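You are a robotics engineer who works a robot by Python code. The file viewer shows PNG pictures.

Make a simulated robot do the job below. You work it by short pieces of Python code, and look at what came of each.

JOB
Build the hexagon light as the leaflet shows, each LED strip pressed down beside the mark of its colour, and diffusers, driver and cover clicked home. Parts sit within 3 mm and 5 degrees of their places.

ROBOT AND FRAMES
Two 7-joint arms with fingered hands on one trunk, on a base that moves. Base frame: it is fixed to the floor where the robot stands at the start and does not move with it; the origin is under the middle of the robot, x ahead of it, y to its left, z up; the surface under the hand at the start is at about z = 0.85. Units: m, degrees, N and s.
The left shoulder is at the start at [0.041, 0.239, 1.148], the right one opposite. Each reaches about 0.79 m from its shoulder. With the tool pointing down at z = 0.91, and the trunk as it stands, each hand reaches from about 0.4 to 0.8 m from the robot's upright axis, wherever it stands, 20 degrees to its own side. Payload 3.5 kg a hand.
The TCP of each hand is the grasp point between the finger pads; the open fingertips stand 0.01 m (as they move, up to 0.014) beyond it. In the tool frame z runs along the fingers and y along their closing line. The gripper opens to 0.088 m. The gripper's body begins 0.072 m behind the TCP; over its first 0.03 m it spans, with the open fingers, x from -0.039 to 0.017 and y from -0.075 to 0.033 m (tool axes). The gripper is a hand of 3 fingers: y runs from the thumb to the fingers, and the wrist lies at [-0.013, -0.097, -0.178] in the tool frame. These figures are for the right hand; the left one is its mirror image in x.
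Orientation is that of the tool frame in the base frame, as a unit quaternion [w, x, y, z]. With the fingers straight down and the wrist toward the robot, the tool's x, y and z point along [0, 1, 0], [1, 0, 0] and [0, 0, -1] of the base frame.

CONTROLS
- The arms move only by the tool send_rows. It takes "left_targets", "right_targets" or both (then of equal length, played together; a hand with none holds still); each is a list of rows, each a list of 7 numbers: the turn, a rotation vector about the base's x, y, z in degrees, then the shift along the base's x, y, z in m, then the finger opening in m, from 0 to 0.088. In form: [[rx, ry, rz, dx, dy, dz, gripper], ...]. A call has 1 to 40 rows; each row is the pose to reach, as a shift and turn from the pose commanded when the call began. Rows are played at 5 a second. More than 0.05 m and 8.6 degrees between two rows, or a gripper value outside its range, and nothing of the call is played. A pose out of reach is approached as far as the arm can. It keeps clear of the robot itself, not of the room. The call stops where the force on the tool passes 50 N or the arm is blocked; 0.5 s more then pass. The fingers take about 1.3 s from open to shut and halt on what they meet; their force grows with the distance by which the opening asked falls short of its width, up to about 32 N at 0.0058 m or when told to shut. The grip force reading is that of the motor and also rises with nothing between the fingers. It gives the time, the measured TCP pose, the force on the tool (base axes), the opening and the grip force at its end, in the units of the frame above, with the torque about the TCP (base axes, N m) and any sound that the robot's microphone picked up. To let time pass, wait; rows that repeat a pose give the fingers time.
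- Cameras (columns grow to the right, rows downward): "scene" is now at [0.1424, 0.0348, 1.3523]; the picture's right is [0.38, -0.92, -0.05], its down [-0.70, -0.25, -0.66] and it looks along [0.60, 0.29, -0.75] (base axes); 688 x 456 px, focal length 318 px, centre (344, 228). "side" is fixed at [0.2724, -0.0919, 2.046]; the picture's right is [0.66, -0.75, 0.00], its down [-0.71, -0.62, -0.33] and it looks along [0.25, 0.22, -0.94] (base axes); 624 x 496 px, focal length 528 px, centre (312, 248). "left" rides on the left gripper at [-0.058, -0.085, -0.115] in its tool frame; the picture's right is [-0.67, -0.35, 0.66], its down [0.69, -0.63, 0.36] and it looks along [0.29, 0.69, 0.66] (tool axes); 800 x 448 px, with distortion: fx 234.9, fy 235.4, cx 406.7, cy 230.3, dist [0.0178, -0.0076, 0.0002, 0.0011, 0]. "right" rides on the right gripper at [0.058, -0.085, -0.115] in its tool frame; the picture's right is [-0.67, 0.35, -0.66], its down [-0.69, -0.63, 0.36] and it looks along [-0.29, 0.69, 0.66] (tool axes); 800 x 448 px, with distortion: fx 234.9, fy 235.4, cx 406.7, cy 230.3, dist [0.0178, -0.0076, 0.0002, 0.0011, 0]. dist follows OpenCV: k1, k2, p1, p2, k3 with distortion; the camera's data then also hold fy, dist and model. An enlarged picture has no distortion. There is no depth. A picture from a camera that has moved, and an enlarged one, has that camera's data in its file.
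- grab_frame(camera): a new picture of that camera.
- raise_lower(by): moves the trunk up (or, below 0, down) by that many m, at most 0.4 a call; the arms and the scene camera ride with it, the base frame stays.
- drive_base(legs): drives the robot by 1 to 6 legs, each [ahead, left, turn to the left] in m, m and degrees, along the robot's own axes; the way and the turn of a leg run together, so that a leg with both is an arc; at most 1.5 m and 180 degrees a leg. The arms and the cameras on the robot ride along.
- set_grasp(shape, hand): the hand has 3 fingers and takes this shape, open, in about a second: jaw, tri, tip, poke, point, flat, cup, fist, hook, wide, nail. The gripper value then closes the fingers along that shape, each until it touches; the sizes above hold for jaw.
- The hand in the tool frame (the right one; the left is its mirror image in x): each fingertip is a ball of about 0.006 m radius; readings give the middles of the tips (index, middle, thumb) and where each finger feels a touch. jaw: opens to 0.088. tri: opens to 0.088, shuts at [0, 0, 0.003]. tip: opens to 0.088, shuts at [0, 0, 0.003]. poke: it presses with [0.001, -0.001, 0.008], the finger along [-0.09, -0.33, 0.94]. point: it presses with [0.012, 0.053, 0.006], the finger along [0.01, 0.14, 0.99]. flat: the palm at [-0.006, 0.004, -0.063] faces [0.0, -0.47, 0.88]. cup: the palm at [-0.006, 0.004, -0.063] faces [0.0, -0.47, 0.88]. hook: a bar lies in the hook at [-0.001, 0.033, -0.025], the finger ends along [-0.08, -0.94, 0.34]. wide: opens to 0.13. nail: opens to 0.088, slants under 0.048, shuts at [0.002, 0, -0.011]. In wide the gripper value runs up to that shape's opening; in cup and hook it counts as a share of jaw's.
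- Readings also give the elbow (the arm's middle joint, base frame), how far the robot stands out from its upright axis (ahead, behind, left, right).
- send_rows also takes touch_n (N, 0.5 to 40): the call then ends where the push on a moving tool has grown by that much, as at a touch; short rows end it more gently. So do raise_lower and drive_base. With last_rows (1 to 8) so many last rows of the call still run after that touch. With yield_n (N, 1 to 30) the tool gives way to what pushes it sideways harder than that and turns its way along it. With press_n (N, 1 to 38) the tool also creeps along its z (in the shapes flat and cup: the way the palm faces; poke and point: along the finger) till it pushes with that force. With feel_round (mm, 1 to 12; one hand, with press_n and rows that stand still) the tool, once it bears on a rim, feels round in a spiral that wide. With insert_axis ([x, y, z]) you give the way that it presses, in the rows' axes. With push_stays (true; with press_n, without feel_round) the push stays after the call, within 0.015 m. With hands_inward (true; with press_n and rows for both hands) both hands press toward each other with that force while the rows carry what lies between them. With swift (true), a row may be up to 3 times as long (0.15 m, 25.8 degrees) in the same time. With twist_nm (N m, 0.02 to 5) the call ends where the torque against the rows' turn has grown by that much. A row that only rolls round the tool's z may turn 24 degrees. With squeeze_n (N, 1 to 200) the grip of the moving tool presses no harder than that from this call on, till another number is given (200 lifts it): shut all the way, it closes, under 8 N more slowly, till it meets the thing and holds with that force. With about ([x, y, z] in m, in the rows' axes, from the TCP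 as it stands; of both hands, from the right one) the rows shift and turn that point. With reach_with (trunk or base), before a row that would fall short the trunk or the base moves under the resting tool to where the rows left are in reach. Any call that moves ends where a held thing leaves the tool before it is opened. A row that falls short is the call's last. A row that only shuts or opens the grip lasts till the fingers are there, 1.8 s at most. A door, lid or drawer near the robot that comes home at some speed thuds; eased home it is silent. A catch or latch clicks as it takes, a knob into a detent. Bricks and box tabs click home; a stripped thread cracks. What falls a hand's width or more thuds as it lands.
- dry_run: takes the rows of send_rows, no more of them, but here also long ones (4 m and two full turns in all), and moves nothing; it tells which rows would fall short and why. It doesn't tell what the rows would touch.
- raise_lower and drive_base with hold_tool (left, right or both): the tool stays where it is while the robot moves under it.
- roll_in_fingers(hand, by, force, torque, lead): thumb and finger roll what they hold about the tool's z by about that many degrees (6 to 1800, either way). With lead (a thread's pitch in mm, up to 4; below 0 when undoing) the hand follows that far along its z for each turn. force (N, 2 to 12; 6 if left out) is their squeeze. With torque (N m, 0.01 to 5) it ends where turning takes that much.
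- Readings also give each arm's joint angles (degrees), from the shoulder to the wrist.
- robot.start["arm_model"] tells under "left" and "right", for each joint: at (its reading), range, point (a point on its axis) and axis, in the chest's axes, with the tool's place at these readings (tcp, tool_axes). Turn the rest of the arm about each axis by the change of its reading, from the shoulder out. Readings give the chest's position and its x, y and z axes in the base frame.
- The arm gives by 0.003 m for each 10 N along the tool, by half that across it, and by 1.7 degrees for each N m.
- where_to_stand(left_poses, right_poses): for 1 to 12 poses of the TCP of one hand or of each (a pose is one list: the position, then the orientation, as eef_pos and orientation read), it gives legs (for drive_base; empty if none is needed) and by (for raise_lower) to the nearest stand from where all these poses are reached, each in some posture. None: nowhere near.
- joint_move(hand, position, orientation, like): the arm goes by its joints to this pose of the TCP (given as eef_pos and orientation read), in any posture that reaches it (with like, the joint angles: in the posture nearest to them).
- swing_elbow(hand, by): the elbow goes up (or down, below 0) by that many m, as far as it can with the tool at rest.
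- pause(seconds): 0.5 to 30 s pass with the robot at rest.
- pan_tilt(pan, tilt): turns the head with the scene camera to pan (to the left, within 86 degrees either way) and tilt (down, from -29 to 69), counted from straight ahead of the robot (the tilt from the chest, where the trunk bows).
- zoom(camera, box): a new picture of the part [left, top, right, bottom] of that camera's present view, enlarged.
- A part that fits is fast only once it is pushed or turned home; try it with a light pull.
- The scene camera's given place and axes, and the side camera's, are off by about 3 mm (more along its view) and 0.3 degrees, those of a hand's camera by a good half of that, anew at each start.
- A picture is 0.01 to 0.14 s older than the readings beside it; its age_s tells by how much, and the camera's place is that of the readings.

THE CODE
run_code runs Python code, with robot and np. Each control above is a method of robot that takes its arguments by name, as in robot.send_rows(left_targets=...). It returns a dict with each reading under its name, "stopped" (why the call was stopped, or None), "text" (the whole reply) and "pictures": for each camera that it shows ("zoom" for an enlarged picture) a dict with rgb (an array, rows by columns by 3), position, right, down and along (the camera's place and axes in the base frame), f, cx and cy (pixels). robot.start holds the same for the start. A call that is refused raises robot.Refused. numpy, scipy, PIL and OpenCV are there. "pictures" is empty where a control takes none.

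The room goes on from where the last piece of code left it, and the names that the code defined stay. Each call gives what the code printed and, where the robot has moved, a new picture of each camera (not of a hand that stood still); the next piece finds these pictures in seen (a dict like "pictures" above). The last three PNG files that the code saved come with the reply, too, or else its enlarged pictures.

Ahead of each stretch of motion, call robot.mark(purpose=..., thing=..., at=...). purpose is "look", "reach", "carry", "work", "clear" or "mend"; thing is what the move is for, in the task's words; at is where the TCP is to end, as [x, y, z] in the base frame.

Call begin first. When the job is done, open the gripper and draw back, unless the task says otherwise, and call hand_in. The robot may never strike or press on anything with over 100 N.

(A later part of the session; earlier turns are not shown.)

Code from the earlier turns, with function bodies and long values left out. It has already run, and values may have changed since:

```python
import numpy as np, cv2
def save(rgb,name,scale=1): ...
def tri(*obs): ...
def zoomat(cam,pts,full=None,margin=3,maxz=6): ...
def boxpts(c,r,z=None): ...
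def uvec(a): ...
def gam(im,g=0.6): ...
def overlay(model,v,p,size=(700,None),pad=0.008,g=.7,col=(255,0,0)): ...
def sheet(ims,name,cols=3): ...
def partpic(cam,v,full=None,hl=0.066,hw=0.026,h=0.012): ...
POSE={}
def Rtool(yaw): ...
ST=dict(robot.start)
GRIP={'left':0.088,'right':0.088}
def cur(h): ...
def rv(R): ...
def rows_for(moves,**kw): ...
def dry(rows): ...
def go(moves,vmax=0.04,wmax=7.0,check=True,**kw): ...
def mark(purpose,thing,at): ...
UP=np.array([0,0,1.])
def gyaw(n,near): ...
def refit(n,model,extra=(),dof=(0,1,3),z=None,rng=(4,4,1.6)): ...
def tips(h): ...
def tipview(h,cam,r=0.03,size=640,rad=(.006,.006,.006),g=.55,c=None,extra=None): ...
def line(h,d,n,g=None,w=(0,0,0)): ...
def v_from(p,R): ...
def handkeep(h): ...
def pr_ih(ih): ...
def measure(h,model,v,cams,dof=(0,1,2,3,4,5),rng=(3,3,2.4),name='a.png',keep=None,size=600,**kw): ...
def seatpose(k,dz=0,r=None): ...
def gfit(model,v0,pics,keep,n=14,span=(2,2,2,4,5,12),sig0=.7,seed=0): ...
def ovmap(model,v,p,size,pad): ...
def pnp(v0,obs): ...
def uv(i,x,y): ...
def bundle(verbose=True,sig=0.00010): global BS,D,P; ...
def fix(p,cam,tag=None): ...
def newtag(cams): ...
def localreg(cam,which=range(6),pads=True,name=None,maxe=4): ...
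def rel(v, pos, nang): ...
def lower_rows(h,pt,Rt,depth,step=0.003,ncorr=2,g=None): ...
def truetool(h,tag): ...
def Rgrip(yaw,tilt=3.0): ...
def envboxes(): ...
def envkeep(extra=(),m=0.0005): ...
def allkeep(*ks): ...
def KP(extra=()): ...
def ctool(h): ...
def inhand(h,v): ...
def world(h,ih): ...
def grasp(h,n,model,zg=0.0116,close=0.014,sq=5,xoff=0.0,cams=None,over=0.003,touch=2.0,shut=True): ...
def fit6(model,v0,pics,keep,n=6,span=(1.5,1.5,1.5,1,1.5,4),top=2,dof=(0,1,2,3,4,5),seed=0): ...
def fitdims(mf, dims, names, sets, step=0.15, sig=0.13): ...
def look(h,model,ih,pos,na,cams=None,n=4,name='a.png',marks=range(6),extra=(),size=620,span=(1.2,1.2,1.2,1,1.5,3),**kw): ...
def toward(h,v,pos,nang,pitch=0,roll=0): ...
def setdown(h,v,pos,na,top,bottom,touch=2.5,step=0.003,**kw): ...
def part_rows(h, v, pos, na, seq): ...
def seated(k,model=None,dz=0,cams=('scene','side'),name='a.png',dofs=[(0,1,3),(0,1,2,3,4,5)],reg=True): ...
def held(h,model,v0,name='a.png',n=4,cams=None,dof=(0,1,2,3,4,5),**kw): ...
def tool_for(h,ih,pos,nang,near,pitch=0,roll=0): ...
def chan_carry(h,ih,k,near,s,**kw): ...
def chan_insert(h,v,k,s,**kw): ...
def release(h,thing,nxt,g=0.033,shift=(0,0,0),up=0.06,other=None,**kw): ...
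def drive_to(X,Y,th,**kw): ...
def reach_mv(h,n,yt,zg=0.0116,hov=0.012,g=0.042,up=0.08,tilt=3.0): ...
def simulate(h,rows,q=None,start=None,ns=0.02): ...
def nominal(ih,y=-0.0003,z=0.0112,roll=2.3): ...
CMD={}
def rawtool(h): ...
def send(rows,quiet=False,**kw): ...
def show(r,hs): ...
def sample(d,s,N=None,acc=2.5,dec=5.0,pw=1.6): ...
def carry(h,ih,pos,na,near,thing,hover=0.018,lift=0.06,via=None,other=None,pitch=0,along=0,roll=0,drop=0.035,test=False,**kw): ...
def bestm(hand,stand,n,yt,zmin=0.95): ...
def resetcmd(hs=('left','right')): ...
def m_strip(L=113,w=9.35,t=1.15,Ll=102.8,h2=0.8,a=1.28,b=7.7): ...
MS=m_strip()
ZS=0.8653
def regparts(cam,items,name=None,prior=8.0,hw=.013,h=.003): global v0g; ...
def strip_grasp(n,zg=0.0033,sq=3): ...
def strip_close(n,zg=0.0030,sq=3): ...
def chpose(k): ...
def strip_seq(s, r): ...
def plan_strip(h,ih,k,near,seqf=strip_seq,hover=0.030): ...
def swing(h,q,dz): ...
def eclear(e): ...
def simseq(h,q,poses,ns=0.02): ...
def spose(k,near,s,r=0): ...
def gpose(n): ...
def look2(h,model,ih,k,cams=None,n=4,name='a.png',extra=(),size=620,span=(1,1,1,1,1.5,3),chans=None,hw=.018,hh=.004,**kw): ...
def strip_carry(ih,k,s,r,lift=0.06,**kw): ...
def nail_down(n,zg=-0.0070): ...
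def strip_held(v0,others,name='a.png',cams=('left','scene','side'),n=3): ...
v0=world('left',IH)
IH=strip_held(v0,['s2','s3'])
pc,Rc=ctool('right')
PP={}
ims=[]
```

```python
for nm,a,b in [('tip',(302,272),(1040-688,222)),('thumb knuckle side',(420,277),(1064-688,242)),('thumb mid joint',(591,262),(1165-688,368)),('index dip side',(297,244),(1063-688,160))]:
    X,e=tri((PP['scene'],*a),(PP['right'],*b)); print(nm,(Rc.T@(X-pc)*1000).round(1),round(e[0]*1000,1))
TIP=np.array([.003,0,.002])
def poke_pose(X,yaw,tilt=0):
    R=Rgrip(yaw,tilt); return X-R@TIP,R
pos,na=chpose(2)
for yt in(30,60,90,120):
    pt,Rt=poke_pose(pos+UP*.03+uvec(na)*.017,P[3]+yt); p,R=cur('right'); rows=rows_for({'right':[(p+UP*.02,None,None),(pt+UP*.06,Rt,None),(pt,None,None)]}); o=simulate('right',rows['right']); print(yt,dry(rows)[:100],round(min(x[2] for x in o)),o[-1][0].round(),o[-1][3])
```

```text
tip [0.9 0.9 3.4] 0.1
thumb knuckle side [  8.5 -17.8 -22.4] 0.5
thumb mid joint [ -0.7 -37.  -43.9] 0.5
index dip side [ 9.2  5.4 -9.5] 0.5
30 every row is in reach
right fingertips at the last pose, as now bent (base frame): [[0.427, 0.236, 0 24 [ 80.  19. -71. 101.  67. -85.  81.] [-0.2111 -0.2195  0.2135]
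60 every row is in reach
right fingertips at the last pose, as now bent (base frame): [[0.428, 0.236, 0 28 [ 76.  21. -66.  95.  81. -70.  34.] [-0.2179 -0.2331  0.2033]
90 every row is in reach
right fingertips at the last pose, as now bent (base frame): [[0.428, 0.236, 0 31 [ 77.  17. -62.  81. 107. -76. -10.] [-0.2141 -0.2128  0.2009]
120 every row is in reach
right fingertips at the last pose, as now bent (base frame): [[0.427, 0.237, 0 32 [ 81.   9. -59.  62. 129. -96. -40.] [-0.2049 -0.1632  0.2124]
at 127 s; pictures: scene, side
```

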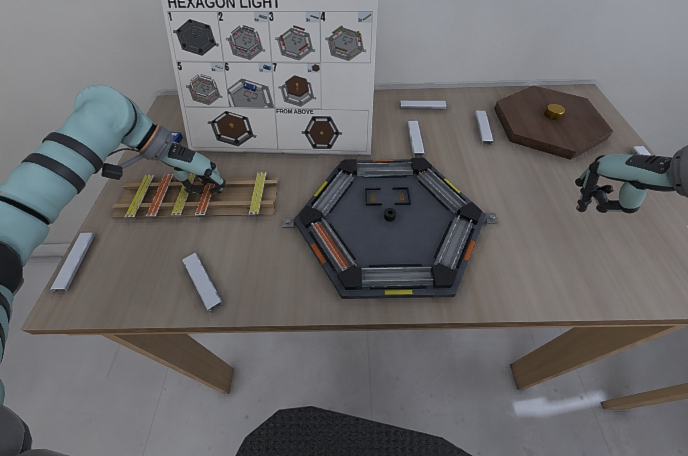

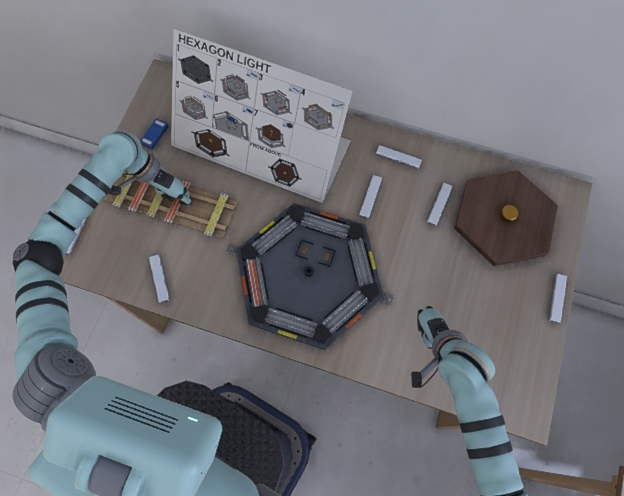

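```python
TIP=np.array([.0015,.0004,.0025])
pos,na=chpose(2); pt,Rt=poke_pose(pos+UP*.026+uvec(na)*.020,P[3]+40); p,R=cur('right'); pt=pt+p-ctool('right')[0]
mark('mend','orange LED strip',pt-UP*.02)
r=go({'right':[(p+UP*.01,None,None),(pt+UP*.06,Rt,None),(pt,None,None)],'left':[(cur('left')[0]+UP*.006,None,None)]}); print(ST['left_fingertips'],ST['right_fingertips'])
localreg('scene',pads=False); localreg('right',pads=False)
def tiprel(k,h='right'):
    pos,na=chpose(k); p,R=ctool(h); d=(p+R@TIP-pos)*1000; return np.array([d@uvec(na-90),d@uvec(na),d[2]]).round(1)
print(tiprel(2))
IH=strip_held(world('left',IH),['s2','s3'])
```

```text
[right] cam-cmd [-1.2 -1.7  1. ] eef-cmd [ 0.8 -2.9  0.6] rot [ 0.28 -0.36  0.24]
  [left] cam-cmd [-0.9  1.   0.5] eef-cmd [-0.6  0.6 -0.6] rot [-0.2   0.18  0.15]
right: t=131.0 p=[0.4258 0.2373 0.8907] yaw=62.8 tilt=[-0.  -0.1] F=[0.5, -0.2, -0.7] w=0.0002 f=0.0 q=[78, 21, -70, 101, 69, -79, 67] elbT=[-0.21 -0.23  0.21]
left: t=131.0 p=[0.4659 0.5089 0.8668] yaw=-67.0 tilt=[-0.1 -0. ] F=[-0.2, 1.0, -0.1] w=0.0127 f=5.0 q=[40, 61, -18, 72, 131, -102, -42] elbT=[-0.2   0.51  0.19]
  stopped:  {'left_touch': [[-0.0001, 0.0074, -0.0059], None, [0.0017, -0.011, -0.005]]}
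[[-0.0033, 0.0111, -0.0097], [0.0071, -0.0009, -0.0476], [-0.0026, -0.015, -0.011]] [[0.0021, -0.0003, 0.0011], [-0.008, -0.0033, -0.0399], [0.0052, -0.0025, -0.0345]]
scene reg [('m', 0), ('m', 1), ('m', 3)] raw err [ 0.06 -0.03] rms 0.05
right reg [('m', 2)] raw err [1.1  0.42] rms 0.02
[ 1.1 21.3 25.8]
regparts [ 0.92  0.05  0.07  0.37  0.77 -0.07] 0.463 tool shift [-1.1 -0.1 -0.9] vs eef [-1.3  0.3  0.1] vs cmd [-1.9  0.9 -0.4]
0.468 moved [-0.5102 -1.1423 -1.1716  0.741  -2.739  -1.7284] in hand: [-2.1  -1.92 -4.02] mm, turn [-1.02  2.83  0.54]
at 131 s; pictures: scene, right, left, side, a.png
```

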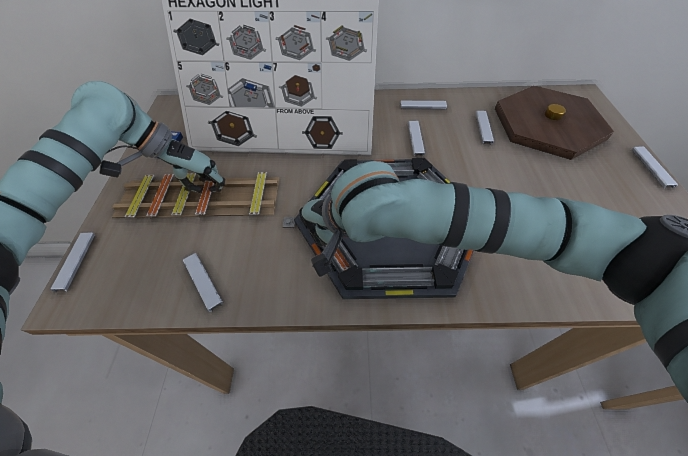

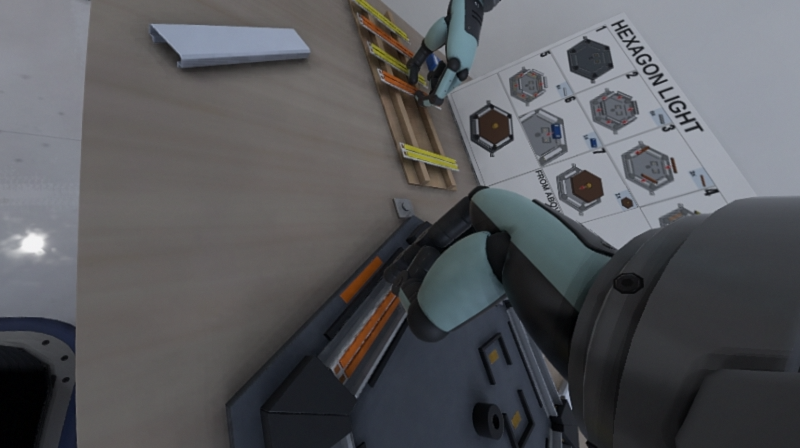

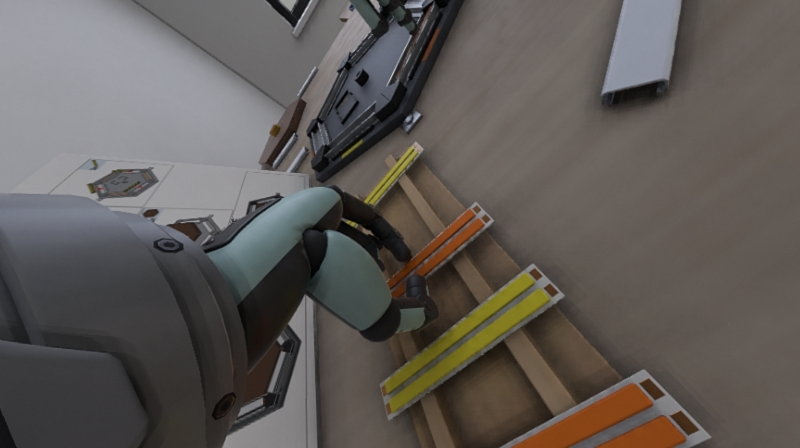

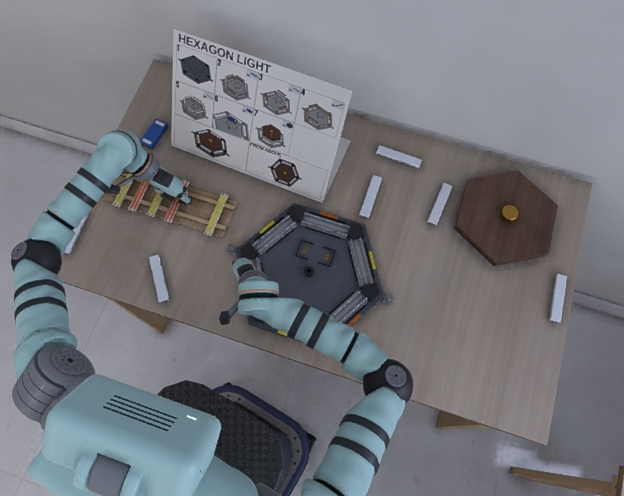

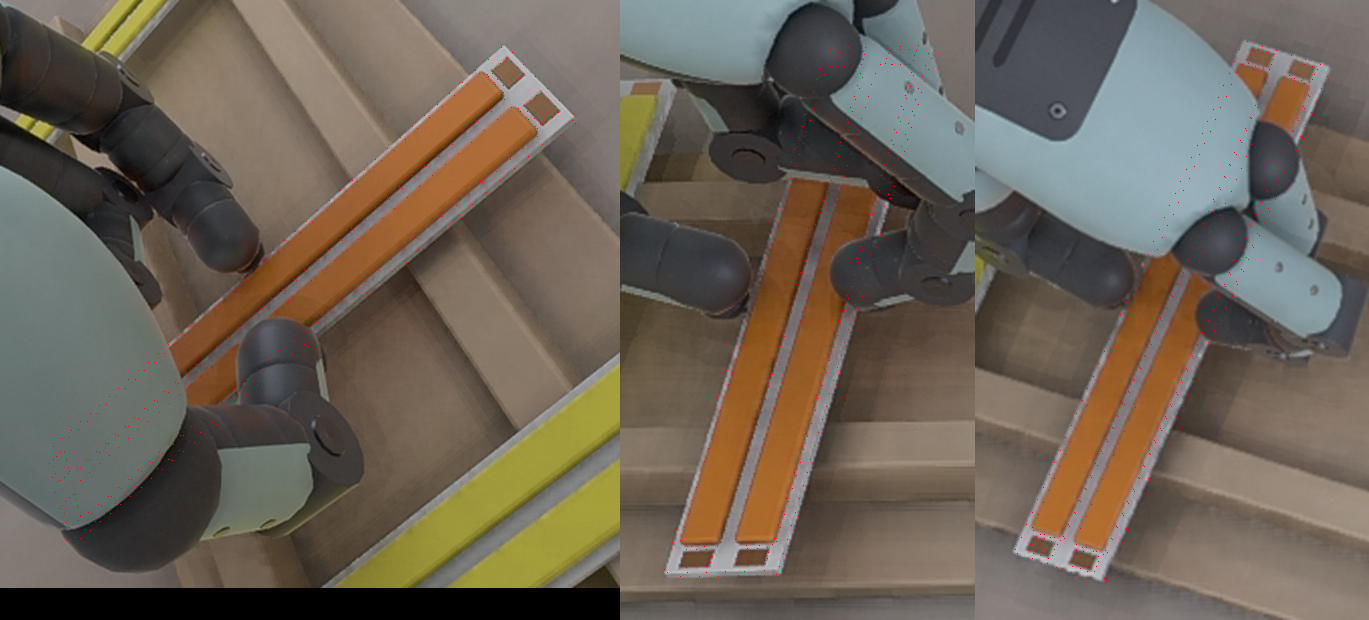

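```python
print(ST.keys())
print(tiprel(2))
v5,pics=seated(2,MS,dz=0.0069,dofs=[(0,1,2,3,4,5)])
```

```text
dict_keys(['stopped', 'text', 'time_s', 'left_eef_pos', 'left_orientation', 'left_wrist_force', 'left_torque', 'left_width', 'left_finger_force', 'left_shape', 'left_fingertips', 'left_joint angles', 'left_elbow', 'right_eef_pos', 'right_orientation', 'right_wrist_force', 'right_torque', 'right_width', 'right_finger_force', 'right_shape', 'right_fingertips', 'right_joint angles', 'right_elbow', 'trunk travel left (down, up)', 'robot x, y, heading', 'stands out', 'chest position', 'chest axes', 'head pan, tilt', 'pictures', 'arm_model', "right joints allow a turn about the tool's z of", 'right_touch', 'stopped in row 6 (right hand)', 'left_mean force', 'right_mean force', 'stopped in row 7 (right hand)', "left joints allow a turn about the tool's z of", 'stopped in row 8 (right hand)', 'left_touch', 'stopped in row 11 (left hand)', 'stopped in row 12 (left hand)'])
[ 1.1 21.3 25.8]
scene reg [('m', 0), ('m', 1), ('m', 3)] raw err [ 0.06 -0.03] rms 0.04
seat 2 0.249 [-4.93  1.5  12.19 -3.05  0.14 -5.88]
at 131 s; pictures: a.png
```

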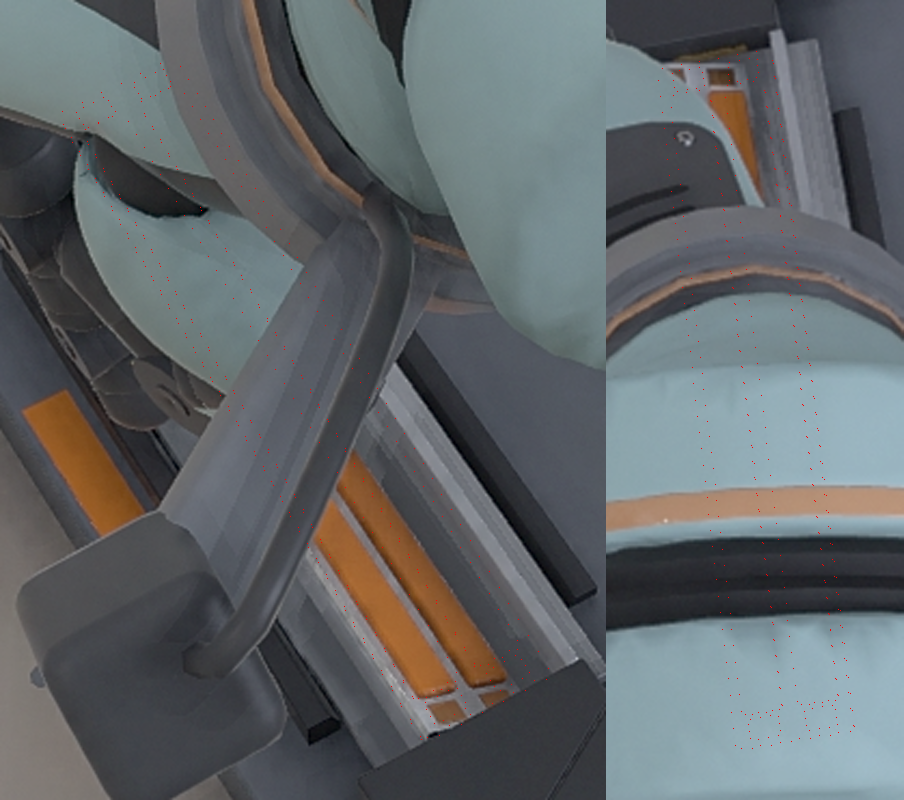

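```python
ims=[robot.grab_frame(camera=c)['pictures'][c]['rgb'] for c in ['scene','side','right','left']]
sheet(ims,'a.png',2)
```

```text
at 131 s; pictures: a.png
```

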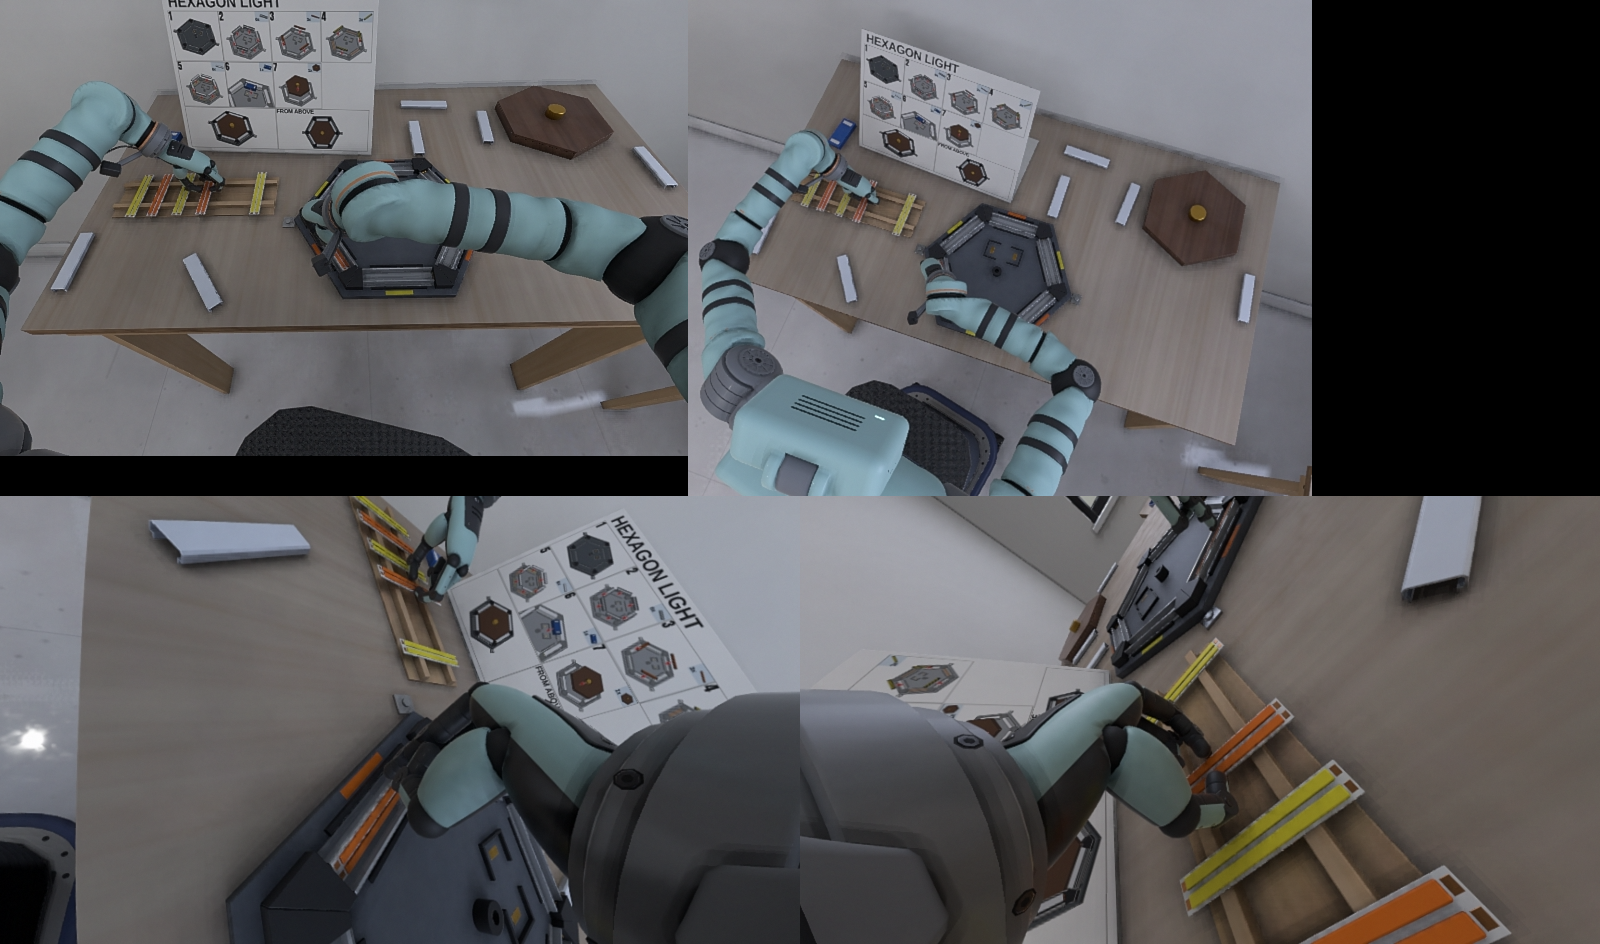

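```python
localreg('right',pads=False)
print(tiprel(2), CMD['right'][0]-ctool('right')[0])
pos,na=chpose(2)
p=fix(zoomat('right',np.array([pos+uvec(na-90)*a+uvec(na)*b+UP*c for a in(-.06,.06) for b in(-.02,.03) for c in (0,.03)])),'right')
im1=cv2.resize(gam(p['rgb'],.6),None,fx=1.3,fy=1.3,interpolation=cv2.INTER_CUBIC)
save(im1,'a.png'); print(im1.shape, ST['right_fingertips'])
```

```text
right reg [('m', 2)] raw err [1.1  0.42] rms 0.02
[ 1.1 21.3 25.8] [ 0.0002  0.0019 -0.0013]
(582, 1040, 3) [[0.0021, -0.0003, 0.0011], [-0.008, -0.0033, -0.0399], [0.0052, -0.0025, -0.0345]]
at 131 s; pictures: a.png
```

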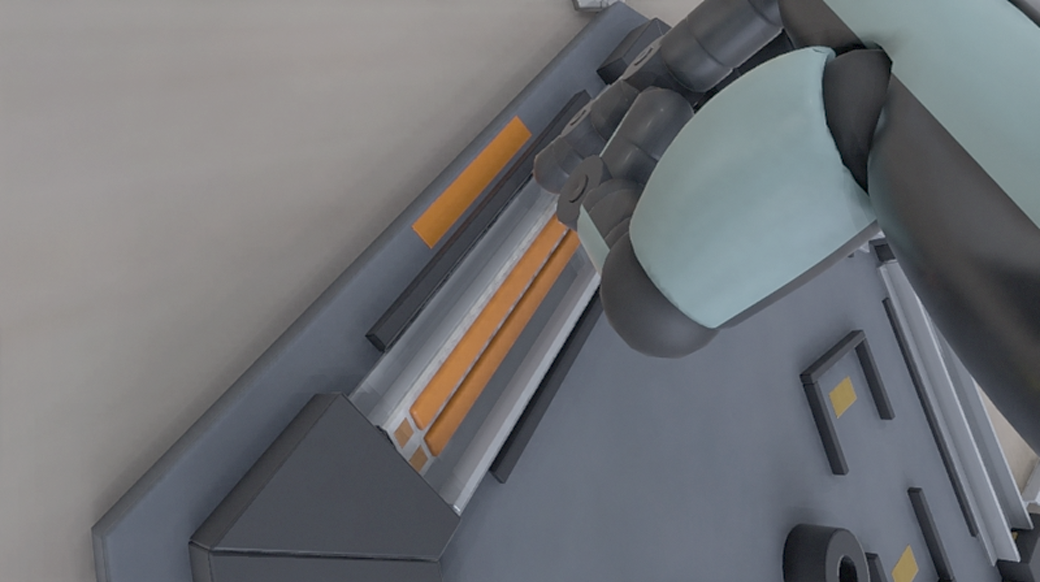

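```python
def tip_rows(k,seq,h='right',t0=None):
    pos,na=chpose(k); U=uvec(na-90);V=uvec(na); t0=tiprel(k,h) if t0 is None else np.array(t0,float); prev=np.zeros(3); rows=[]
    for a,o,u,n in seq:
        d=(U*(a-t0[0])+V*(o-t0[1])+UP*(u-t0[2]))/1000
        rows+=[np.r_[0,0,0,prev+(d-prev)*(i+1)/n,GRIP[h]] for i in range(n)]; prev=d
    return np.array(rows)
pos,na=chpose(2)
mark('mend','orange LED strip',pos+uvec(na)*0.004+UP*0.015)
rows=tip_rows(2,[(1,20.5,20.5,1),(1,19,17.8,1),(1,16.5,17.4,1),(1,4.5,17.4,4)])
r=send({'right':rows},touch_n=5); print(ST['right_fingertips'],ST.get('right_touch'))
localreg('right',pads=False); print(tiprel(2))
def seatzoom(cam,k,g=.6,size=1000,hh=.03,al=.06):
    pos,na=chpose(k)
    p=fix(zoomat(cam,np.array([pos+uvec(na-90)*a+uvec(na)*b+UP*c for a in(-al,al) for b in(-.02,.02) for c in (0,hh)])),cam)
    s=size/max(p['rgb'].shape[:2]); return cv2.resize(gam(p['rgb'],g),None,fx=s,fy=s,interpolation=cv2.INTER_CUBIC)
sheet([seatzoom('right',2),seatzoom('scene',2,size=700)],'a.png')
```

```text
[right] cam-cmd [-0.2 -2.   1.9] eef-cmd [ 0.7 -3.2  0. ] rot [ 0.33 -0.34  0.23]
right: t=132.7 p=[0.439  0.2267 0.8817] yaw=62.8 tilt=[ 0.1 -0.2] F=[-0.1, 0.8, -0.6] w=0.0002 f=0.1 q=[76, 23, -70, 101, 68, -76, 64] elbT=[-0.22 -0.24  0.2 ]
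  stopped:  {'left_touch': [[-0.0003, 0.007, -0.0063], None, [0.0013, -0.012, -0.0047]]}
[[0.0021, -0.0003, 0.0011], [-0.008, -0.0033, -0.0399], [0.0052, -0.0025, -0.0345]] [[0.0051, 0.0117, 0.0032], [-0.01, 0.0121, 0.0029], [0.0001, -0.0116, 0.0029]]
right reg [('m', 2)] raw err [-0.72  0.91] rms 0.02
[ 0.2  4.2 17.3]
at 133 s; pictures: scene, right, side, a.png
```

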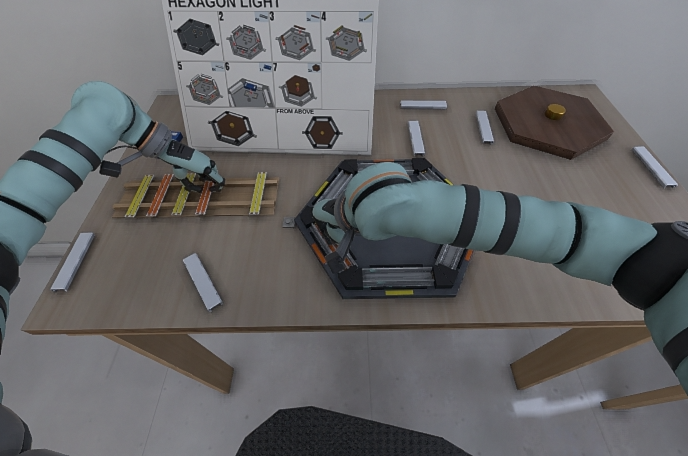

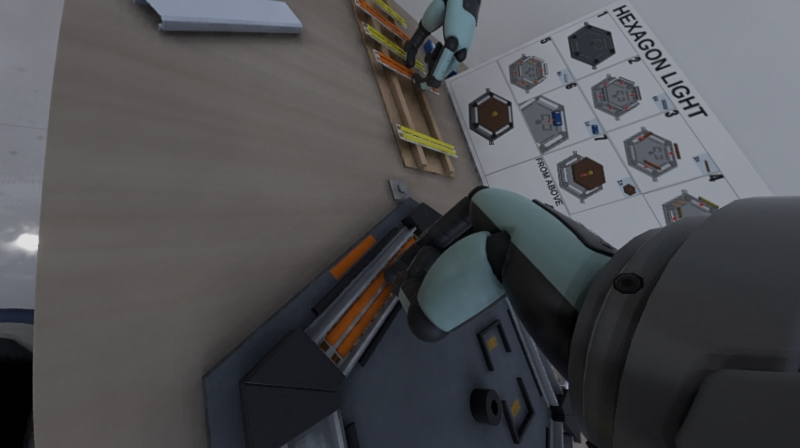

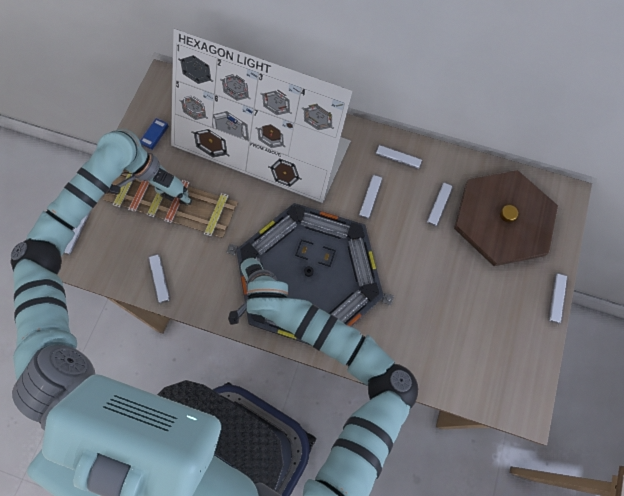

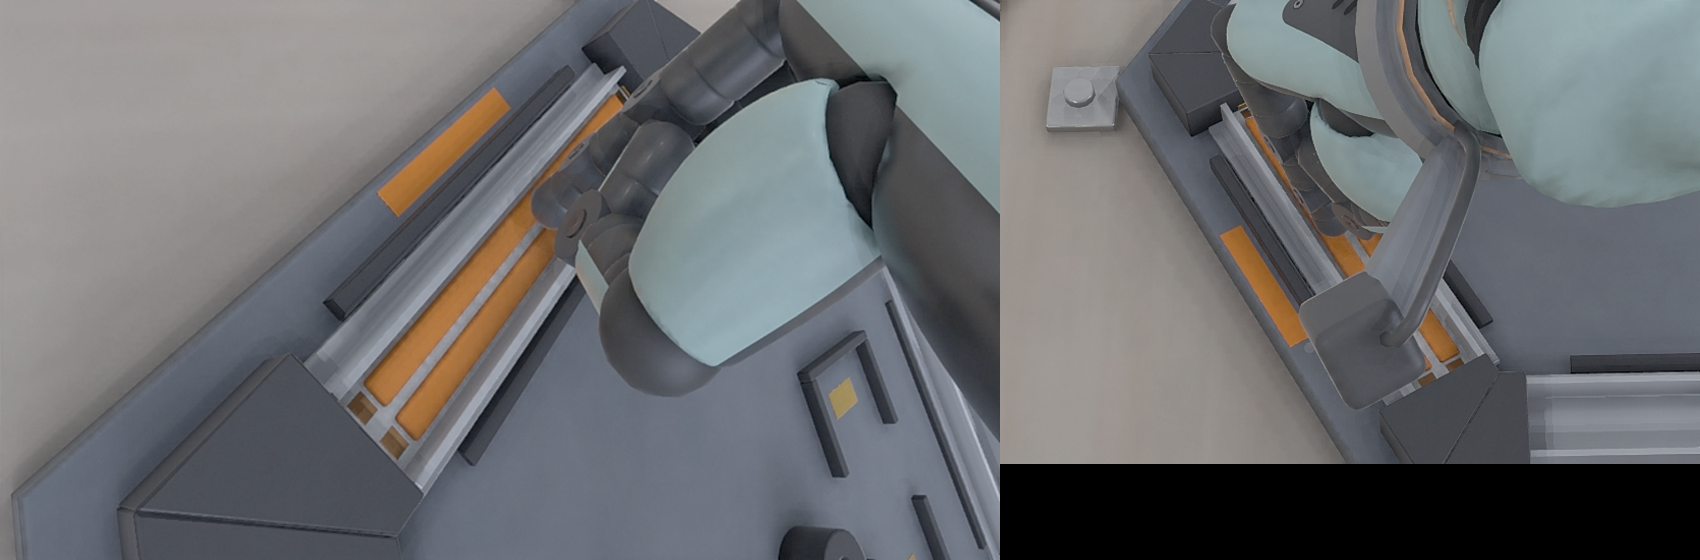

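```python
ims=[robot.zoom(camera='scene',box=b)['pictures']['zoom']['rgb'] for b in ([268,8,378,70],[172,60,282,122])]
sheet([cv2.resize(i,None,fx=1.3,fy=1.3,interpolation=cv2.INTER_CUBIC) for i in ims],'b.png',2)
v5,pics=seated(2,MS,dz=0.0019,cams=('right','scene'),dofs=[(0,1,3),(0,1,2,3,4,5)])
```

```text
scene reg [('m', 0), ('m', 1), ('m', 2), ('m', 3)] raw err [ 0.01 -0.03] rms 0.05
seat 2 0.339 [ 0.58 -1.28  0.   -0.64  0.    0.  ]
seat 2 0.341 [ 0.68 -0.2   2.28  0.34  2.27 10.4 ]
at 133 s; pictures: b.png, a.png
```

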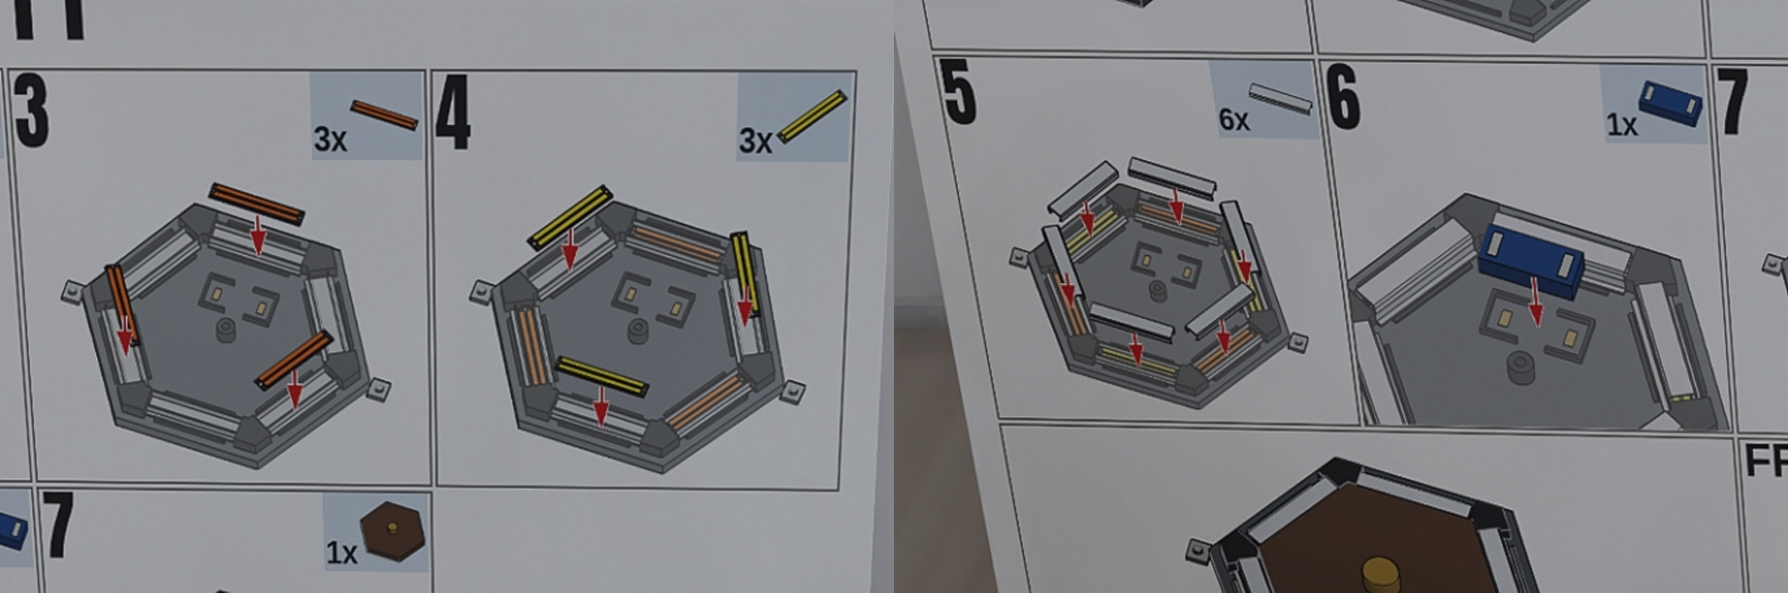

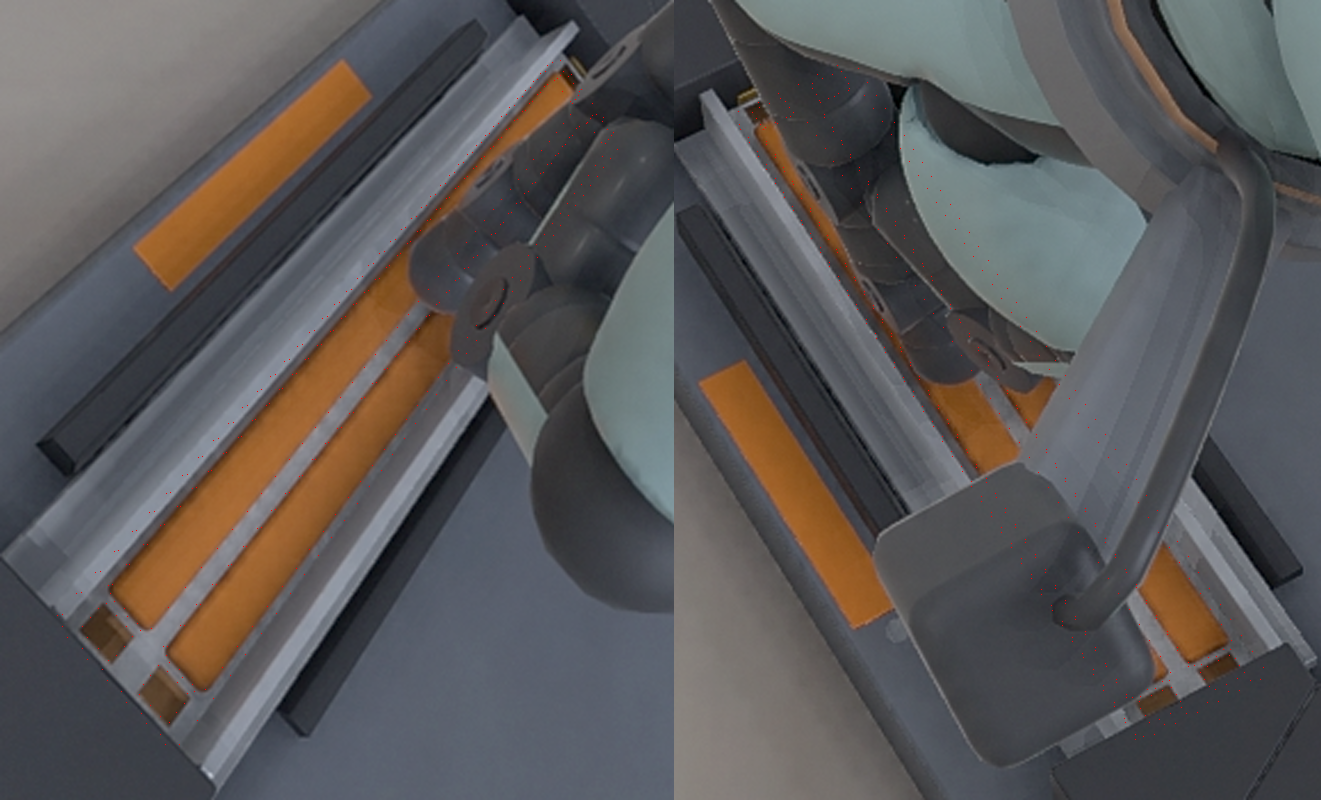

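```python
pos,na=chpose(2)
mark('work','orange LED strip',pos+UP*0.012)
rows=tip_rows(2,[(0.5,1.5,15.0,1),(0.5,0.3,12.8,1),(0.5,0,8.5,3)])
r=send({'right':rows},touch_n=4); print(r['text'][:900])
localreg('right',pads=False); print(tiprel(2))
sheet([seatzoom('right',2),seatzoom('scene',2,size=700)],'a.png')
```

```text
[right] cam-cmd [ 0.8 -2.9  0.3] eef-cmd [ 2.9 -2.8  0.1] rot [ 0.17 -0.18  0.22]
right: t=134.3 p=[0.4445 0.225  0.8764] yaw=62.8 tilt=[-0.  -0.1] F=[1.2, 0.5, -0.2] w=0.0002 f=0.0 q=[76, 23, -70, 100, 67, -75, 63] elbT=[-0.22 -0.24  0.2 ]
  stopped: stopped in row 5 (right hand): the force on the tool changed by as much as was asked; the commanded pose now l {'left_touch': [[0.0001, 0.0065, -0.0063], None, [0.0007, -0.0114, -0.005]], 'heard': 'snap'}
time_s: 134.3
left_eef_pos: [0.4659, 0.5089, 0.8667]
left_orientation: [0.001, 0.98, 0.199, 0.0]
left_wrist_force: [0.5, -0.6, 0.2]
left_torque: [0.04, 0.0, -0.02]
left_width: 0.0127
left_finger_force: 5.3
left_shape: nail
left_fingertips: [[-0.0033, 0.0111, -0.0097], [0.0071, -0.0009, -0.0476], [-0.0026, -0.015, -0.011]]
left_touch: [[0.0001, 0.0065, -0.0063], -, [0.0007, -0.0114, -0.005]]
left_joint angles: [39.6, 61.0, -18.2, 71.6, 130.7, -101.7, -42.2]
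left_elbow: [0.1548, 0.5417, 1.0362]
right_eef_pos: [0.4445, 0.225, 0.8764]
right_orientation: [0.001, 0.235, 0.972, 0.0]
right_wrist_force: [1.2, 0.5, -0.2]
right_torque: [-0.02, 0.01, -0.01]
right_width: 0.0002
right_finger_force: 0.0
right_shape: poke
right_fingertips: [[0.0021, -0.0003, 0.0011], [-0.008, -0.0033, -0.0399], [0.0052, -0.0025, -0.0345]]
right_joint angles: [75.7, 22.9, -70.0, 100.1, 67.4, -75.4, 63.1]
right_elbow: [0.
right reg [('m', 2)] raw err [-0.3  -0.53] rms 0.02
[ 1.1 -0.2 11.1]
at 134 s; pictures: scene, right, side, a.png
```

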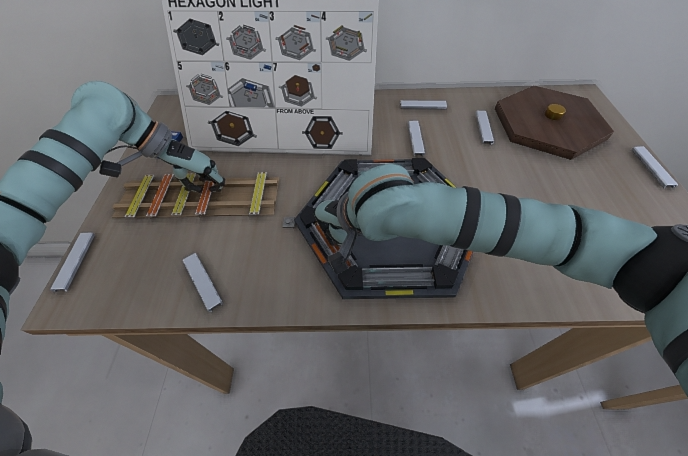

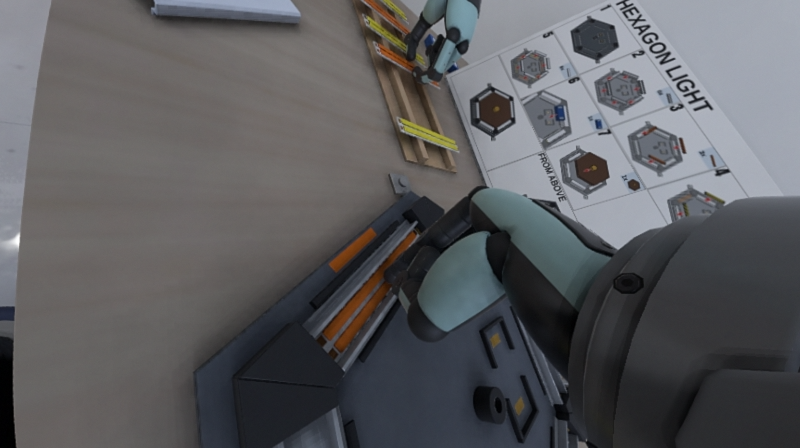

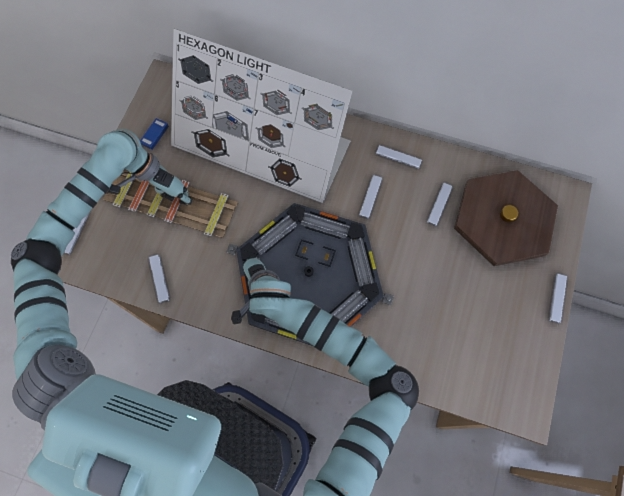

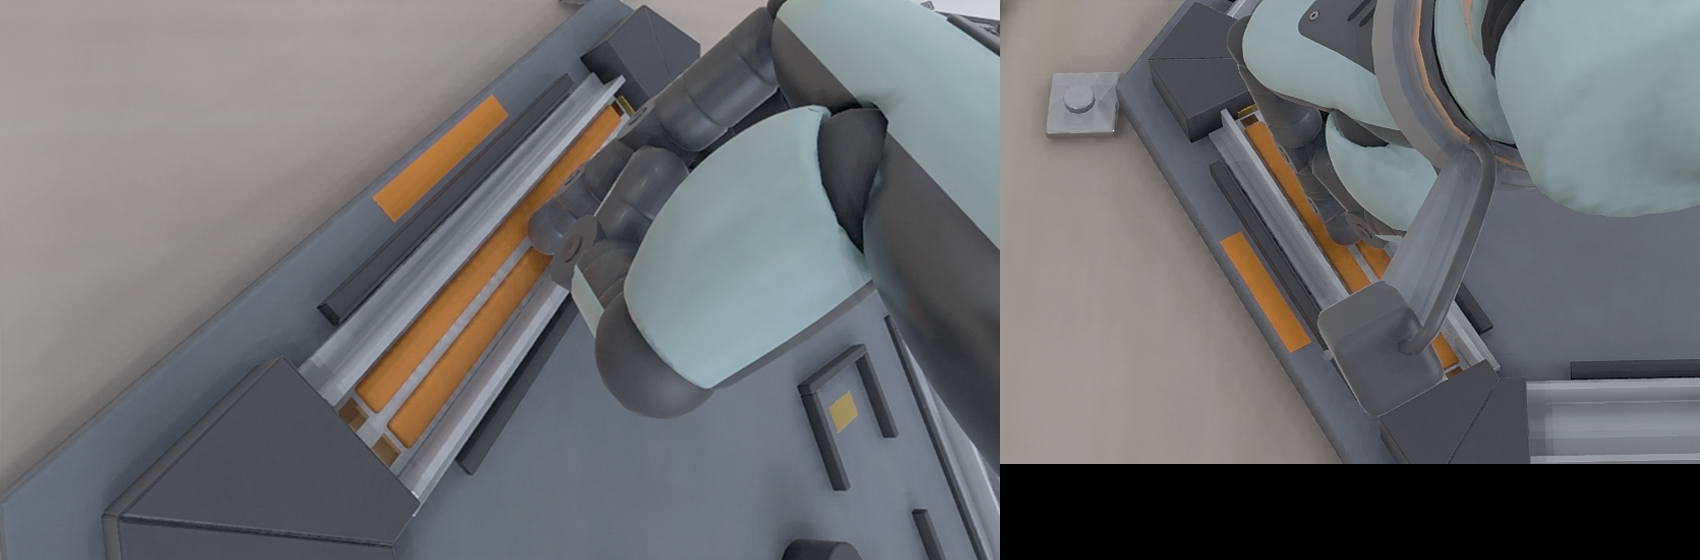

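```python
print(r['text'][900:])
r=send({'right':line('right',[0,0,0],3)},press_n=12,insert_axis=[0,0,-1]); print(r['text'][900:])
localreg('right',pads=False); print(tiprel(2))
v5,pics=seated(2,MS,dz=0.0019,cams=('right','scene'),dofs=[(0,1,3),(0,1,2,3,4,5)])
```

```text
4272, -0.1535, 1.0516]
right joints allow a turn about the tool's z of: [80.0, -120.0]
trunk travel left (down, up): [-0.224, 0.231]
robot x, y, heading: [0.0296, 0.0349, 10.5]
stands out: [0.56, 0.248, 0.558, 0.32]
chest position: [0.0478, 0.0389, 1.1466]
chest axes: [[0.9734, 0.1779, -0.1447], [-0.18, 0.9837, -0.0016], [0.142, 0.0276, 0.9895]]
head pan, tilt: [12.0, 45.9]
heard: snap
stopped in row 5 (right hand): the force on the tool changed by as much as was asked; the commanded pose now lies on the row's line, as far along as the tool got
  [right] cam-cmd [ 0.7 -2.2 -0.2] eef-cmd [ 3.  -2.4  0.2] rot [ 0.49 -0.44  0.28]
right: t=135.4 p=[0.4446 0.2254 0.876 ] yaw=62.8 tilt=[ 0.3 -0.3] F=[1.4, 1.1, 12.9] w=0.0002 f=0.1 q=[75, 23, -70, 100, 67, -75, 63] elbT=[-0.22 -0.24  0.2 ]
  stopped:  {'left_mean force': [-0.05, -0.09, 0.09], 'left_touch': [[-0.0003, 0.0067, -0.0062], None, [0.0001, -0.0109, -0.0059]], 'right_mean force': [2.08, 1.19, 11.16], 'right_touch': [[0.0045, 0.0015, 0.0086], None, None]}
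ht_touch: [[0.0045, 0.0015, 0.0086], -, -]
right_joint angles: [75.4, 22.9, -70.0, 100.0, 66.9, -75.0, 62.8]
right_elbow: [0.4253, -0.1563, 1.0499]
right joints allow a turn about the tool's z of: [80.0, -120.0]
trunk travel left (down, up): [-0.224, 0.231]
robot x, y, heading: [0.0296, 0.0349, 10.5]
stands out: [0.56, 0.248, 0.557, 0.32]
chest position: [0.0464, 0.0371, 1.147]
chest axes: [[0.9735, 0.178, -0.1436], [-0.18, 0.9837, -0.0013], [0.1411, 0.0271, 0.9896]]
head pan, tilt: [12.0, 45.9]
right reg [('m', 2)] raw err [ 0.21 -0.35] rms 0.04
[ 1.7 -0.2 10.4]
scene reg [('m', 0), ('m', 1), ('m', 2), ('m', 3)] raw err [ 0.02 -0.  ] rms 0.05
seat 2 0.319 [ 0.23 -0.62  0.   -0.97  0.    0.  ]
seat 2 0.321 [ 0.87 -1.16 -1.03 -0.17  0.87  2.33]
at 135 s; pictures: scene, side, a.png
```

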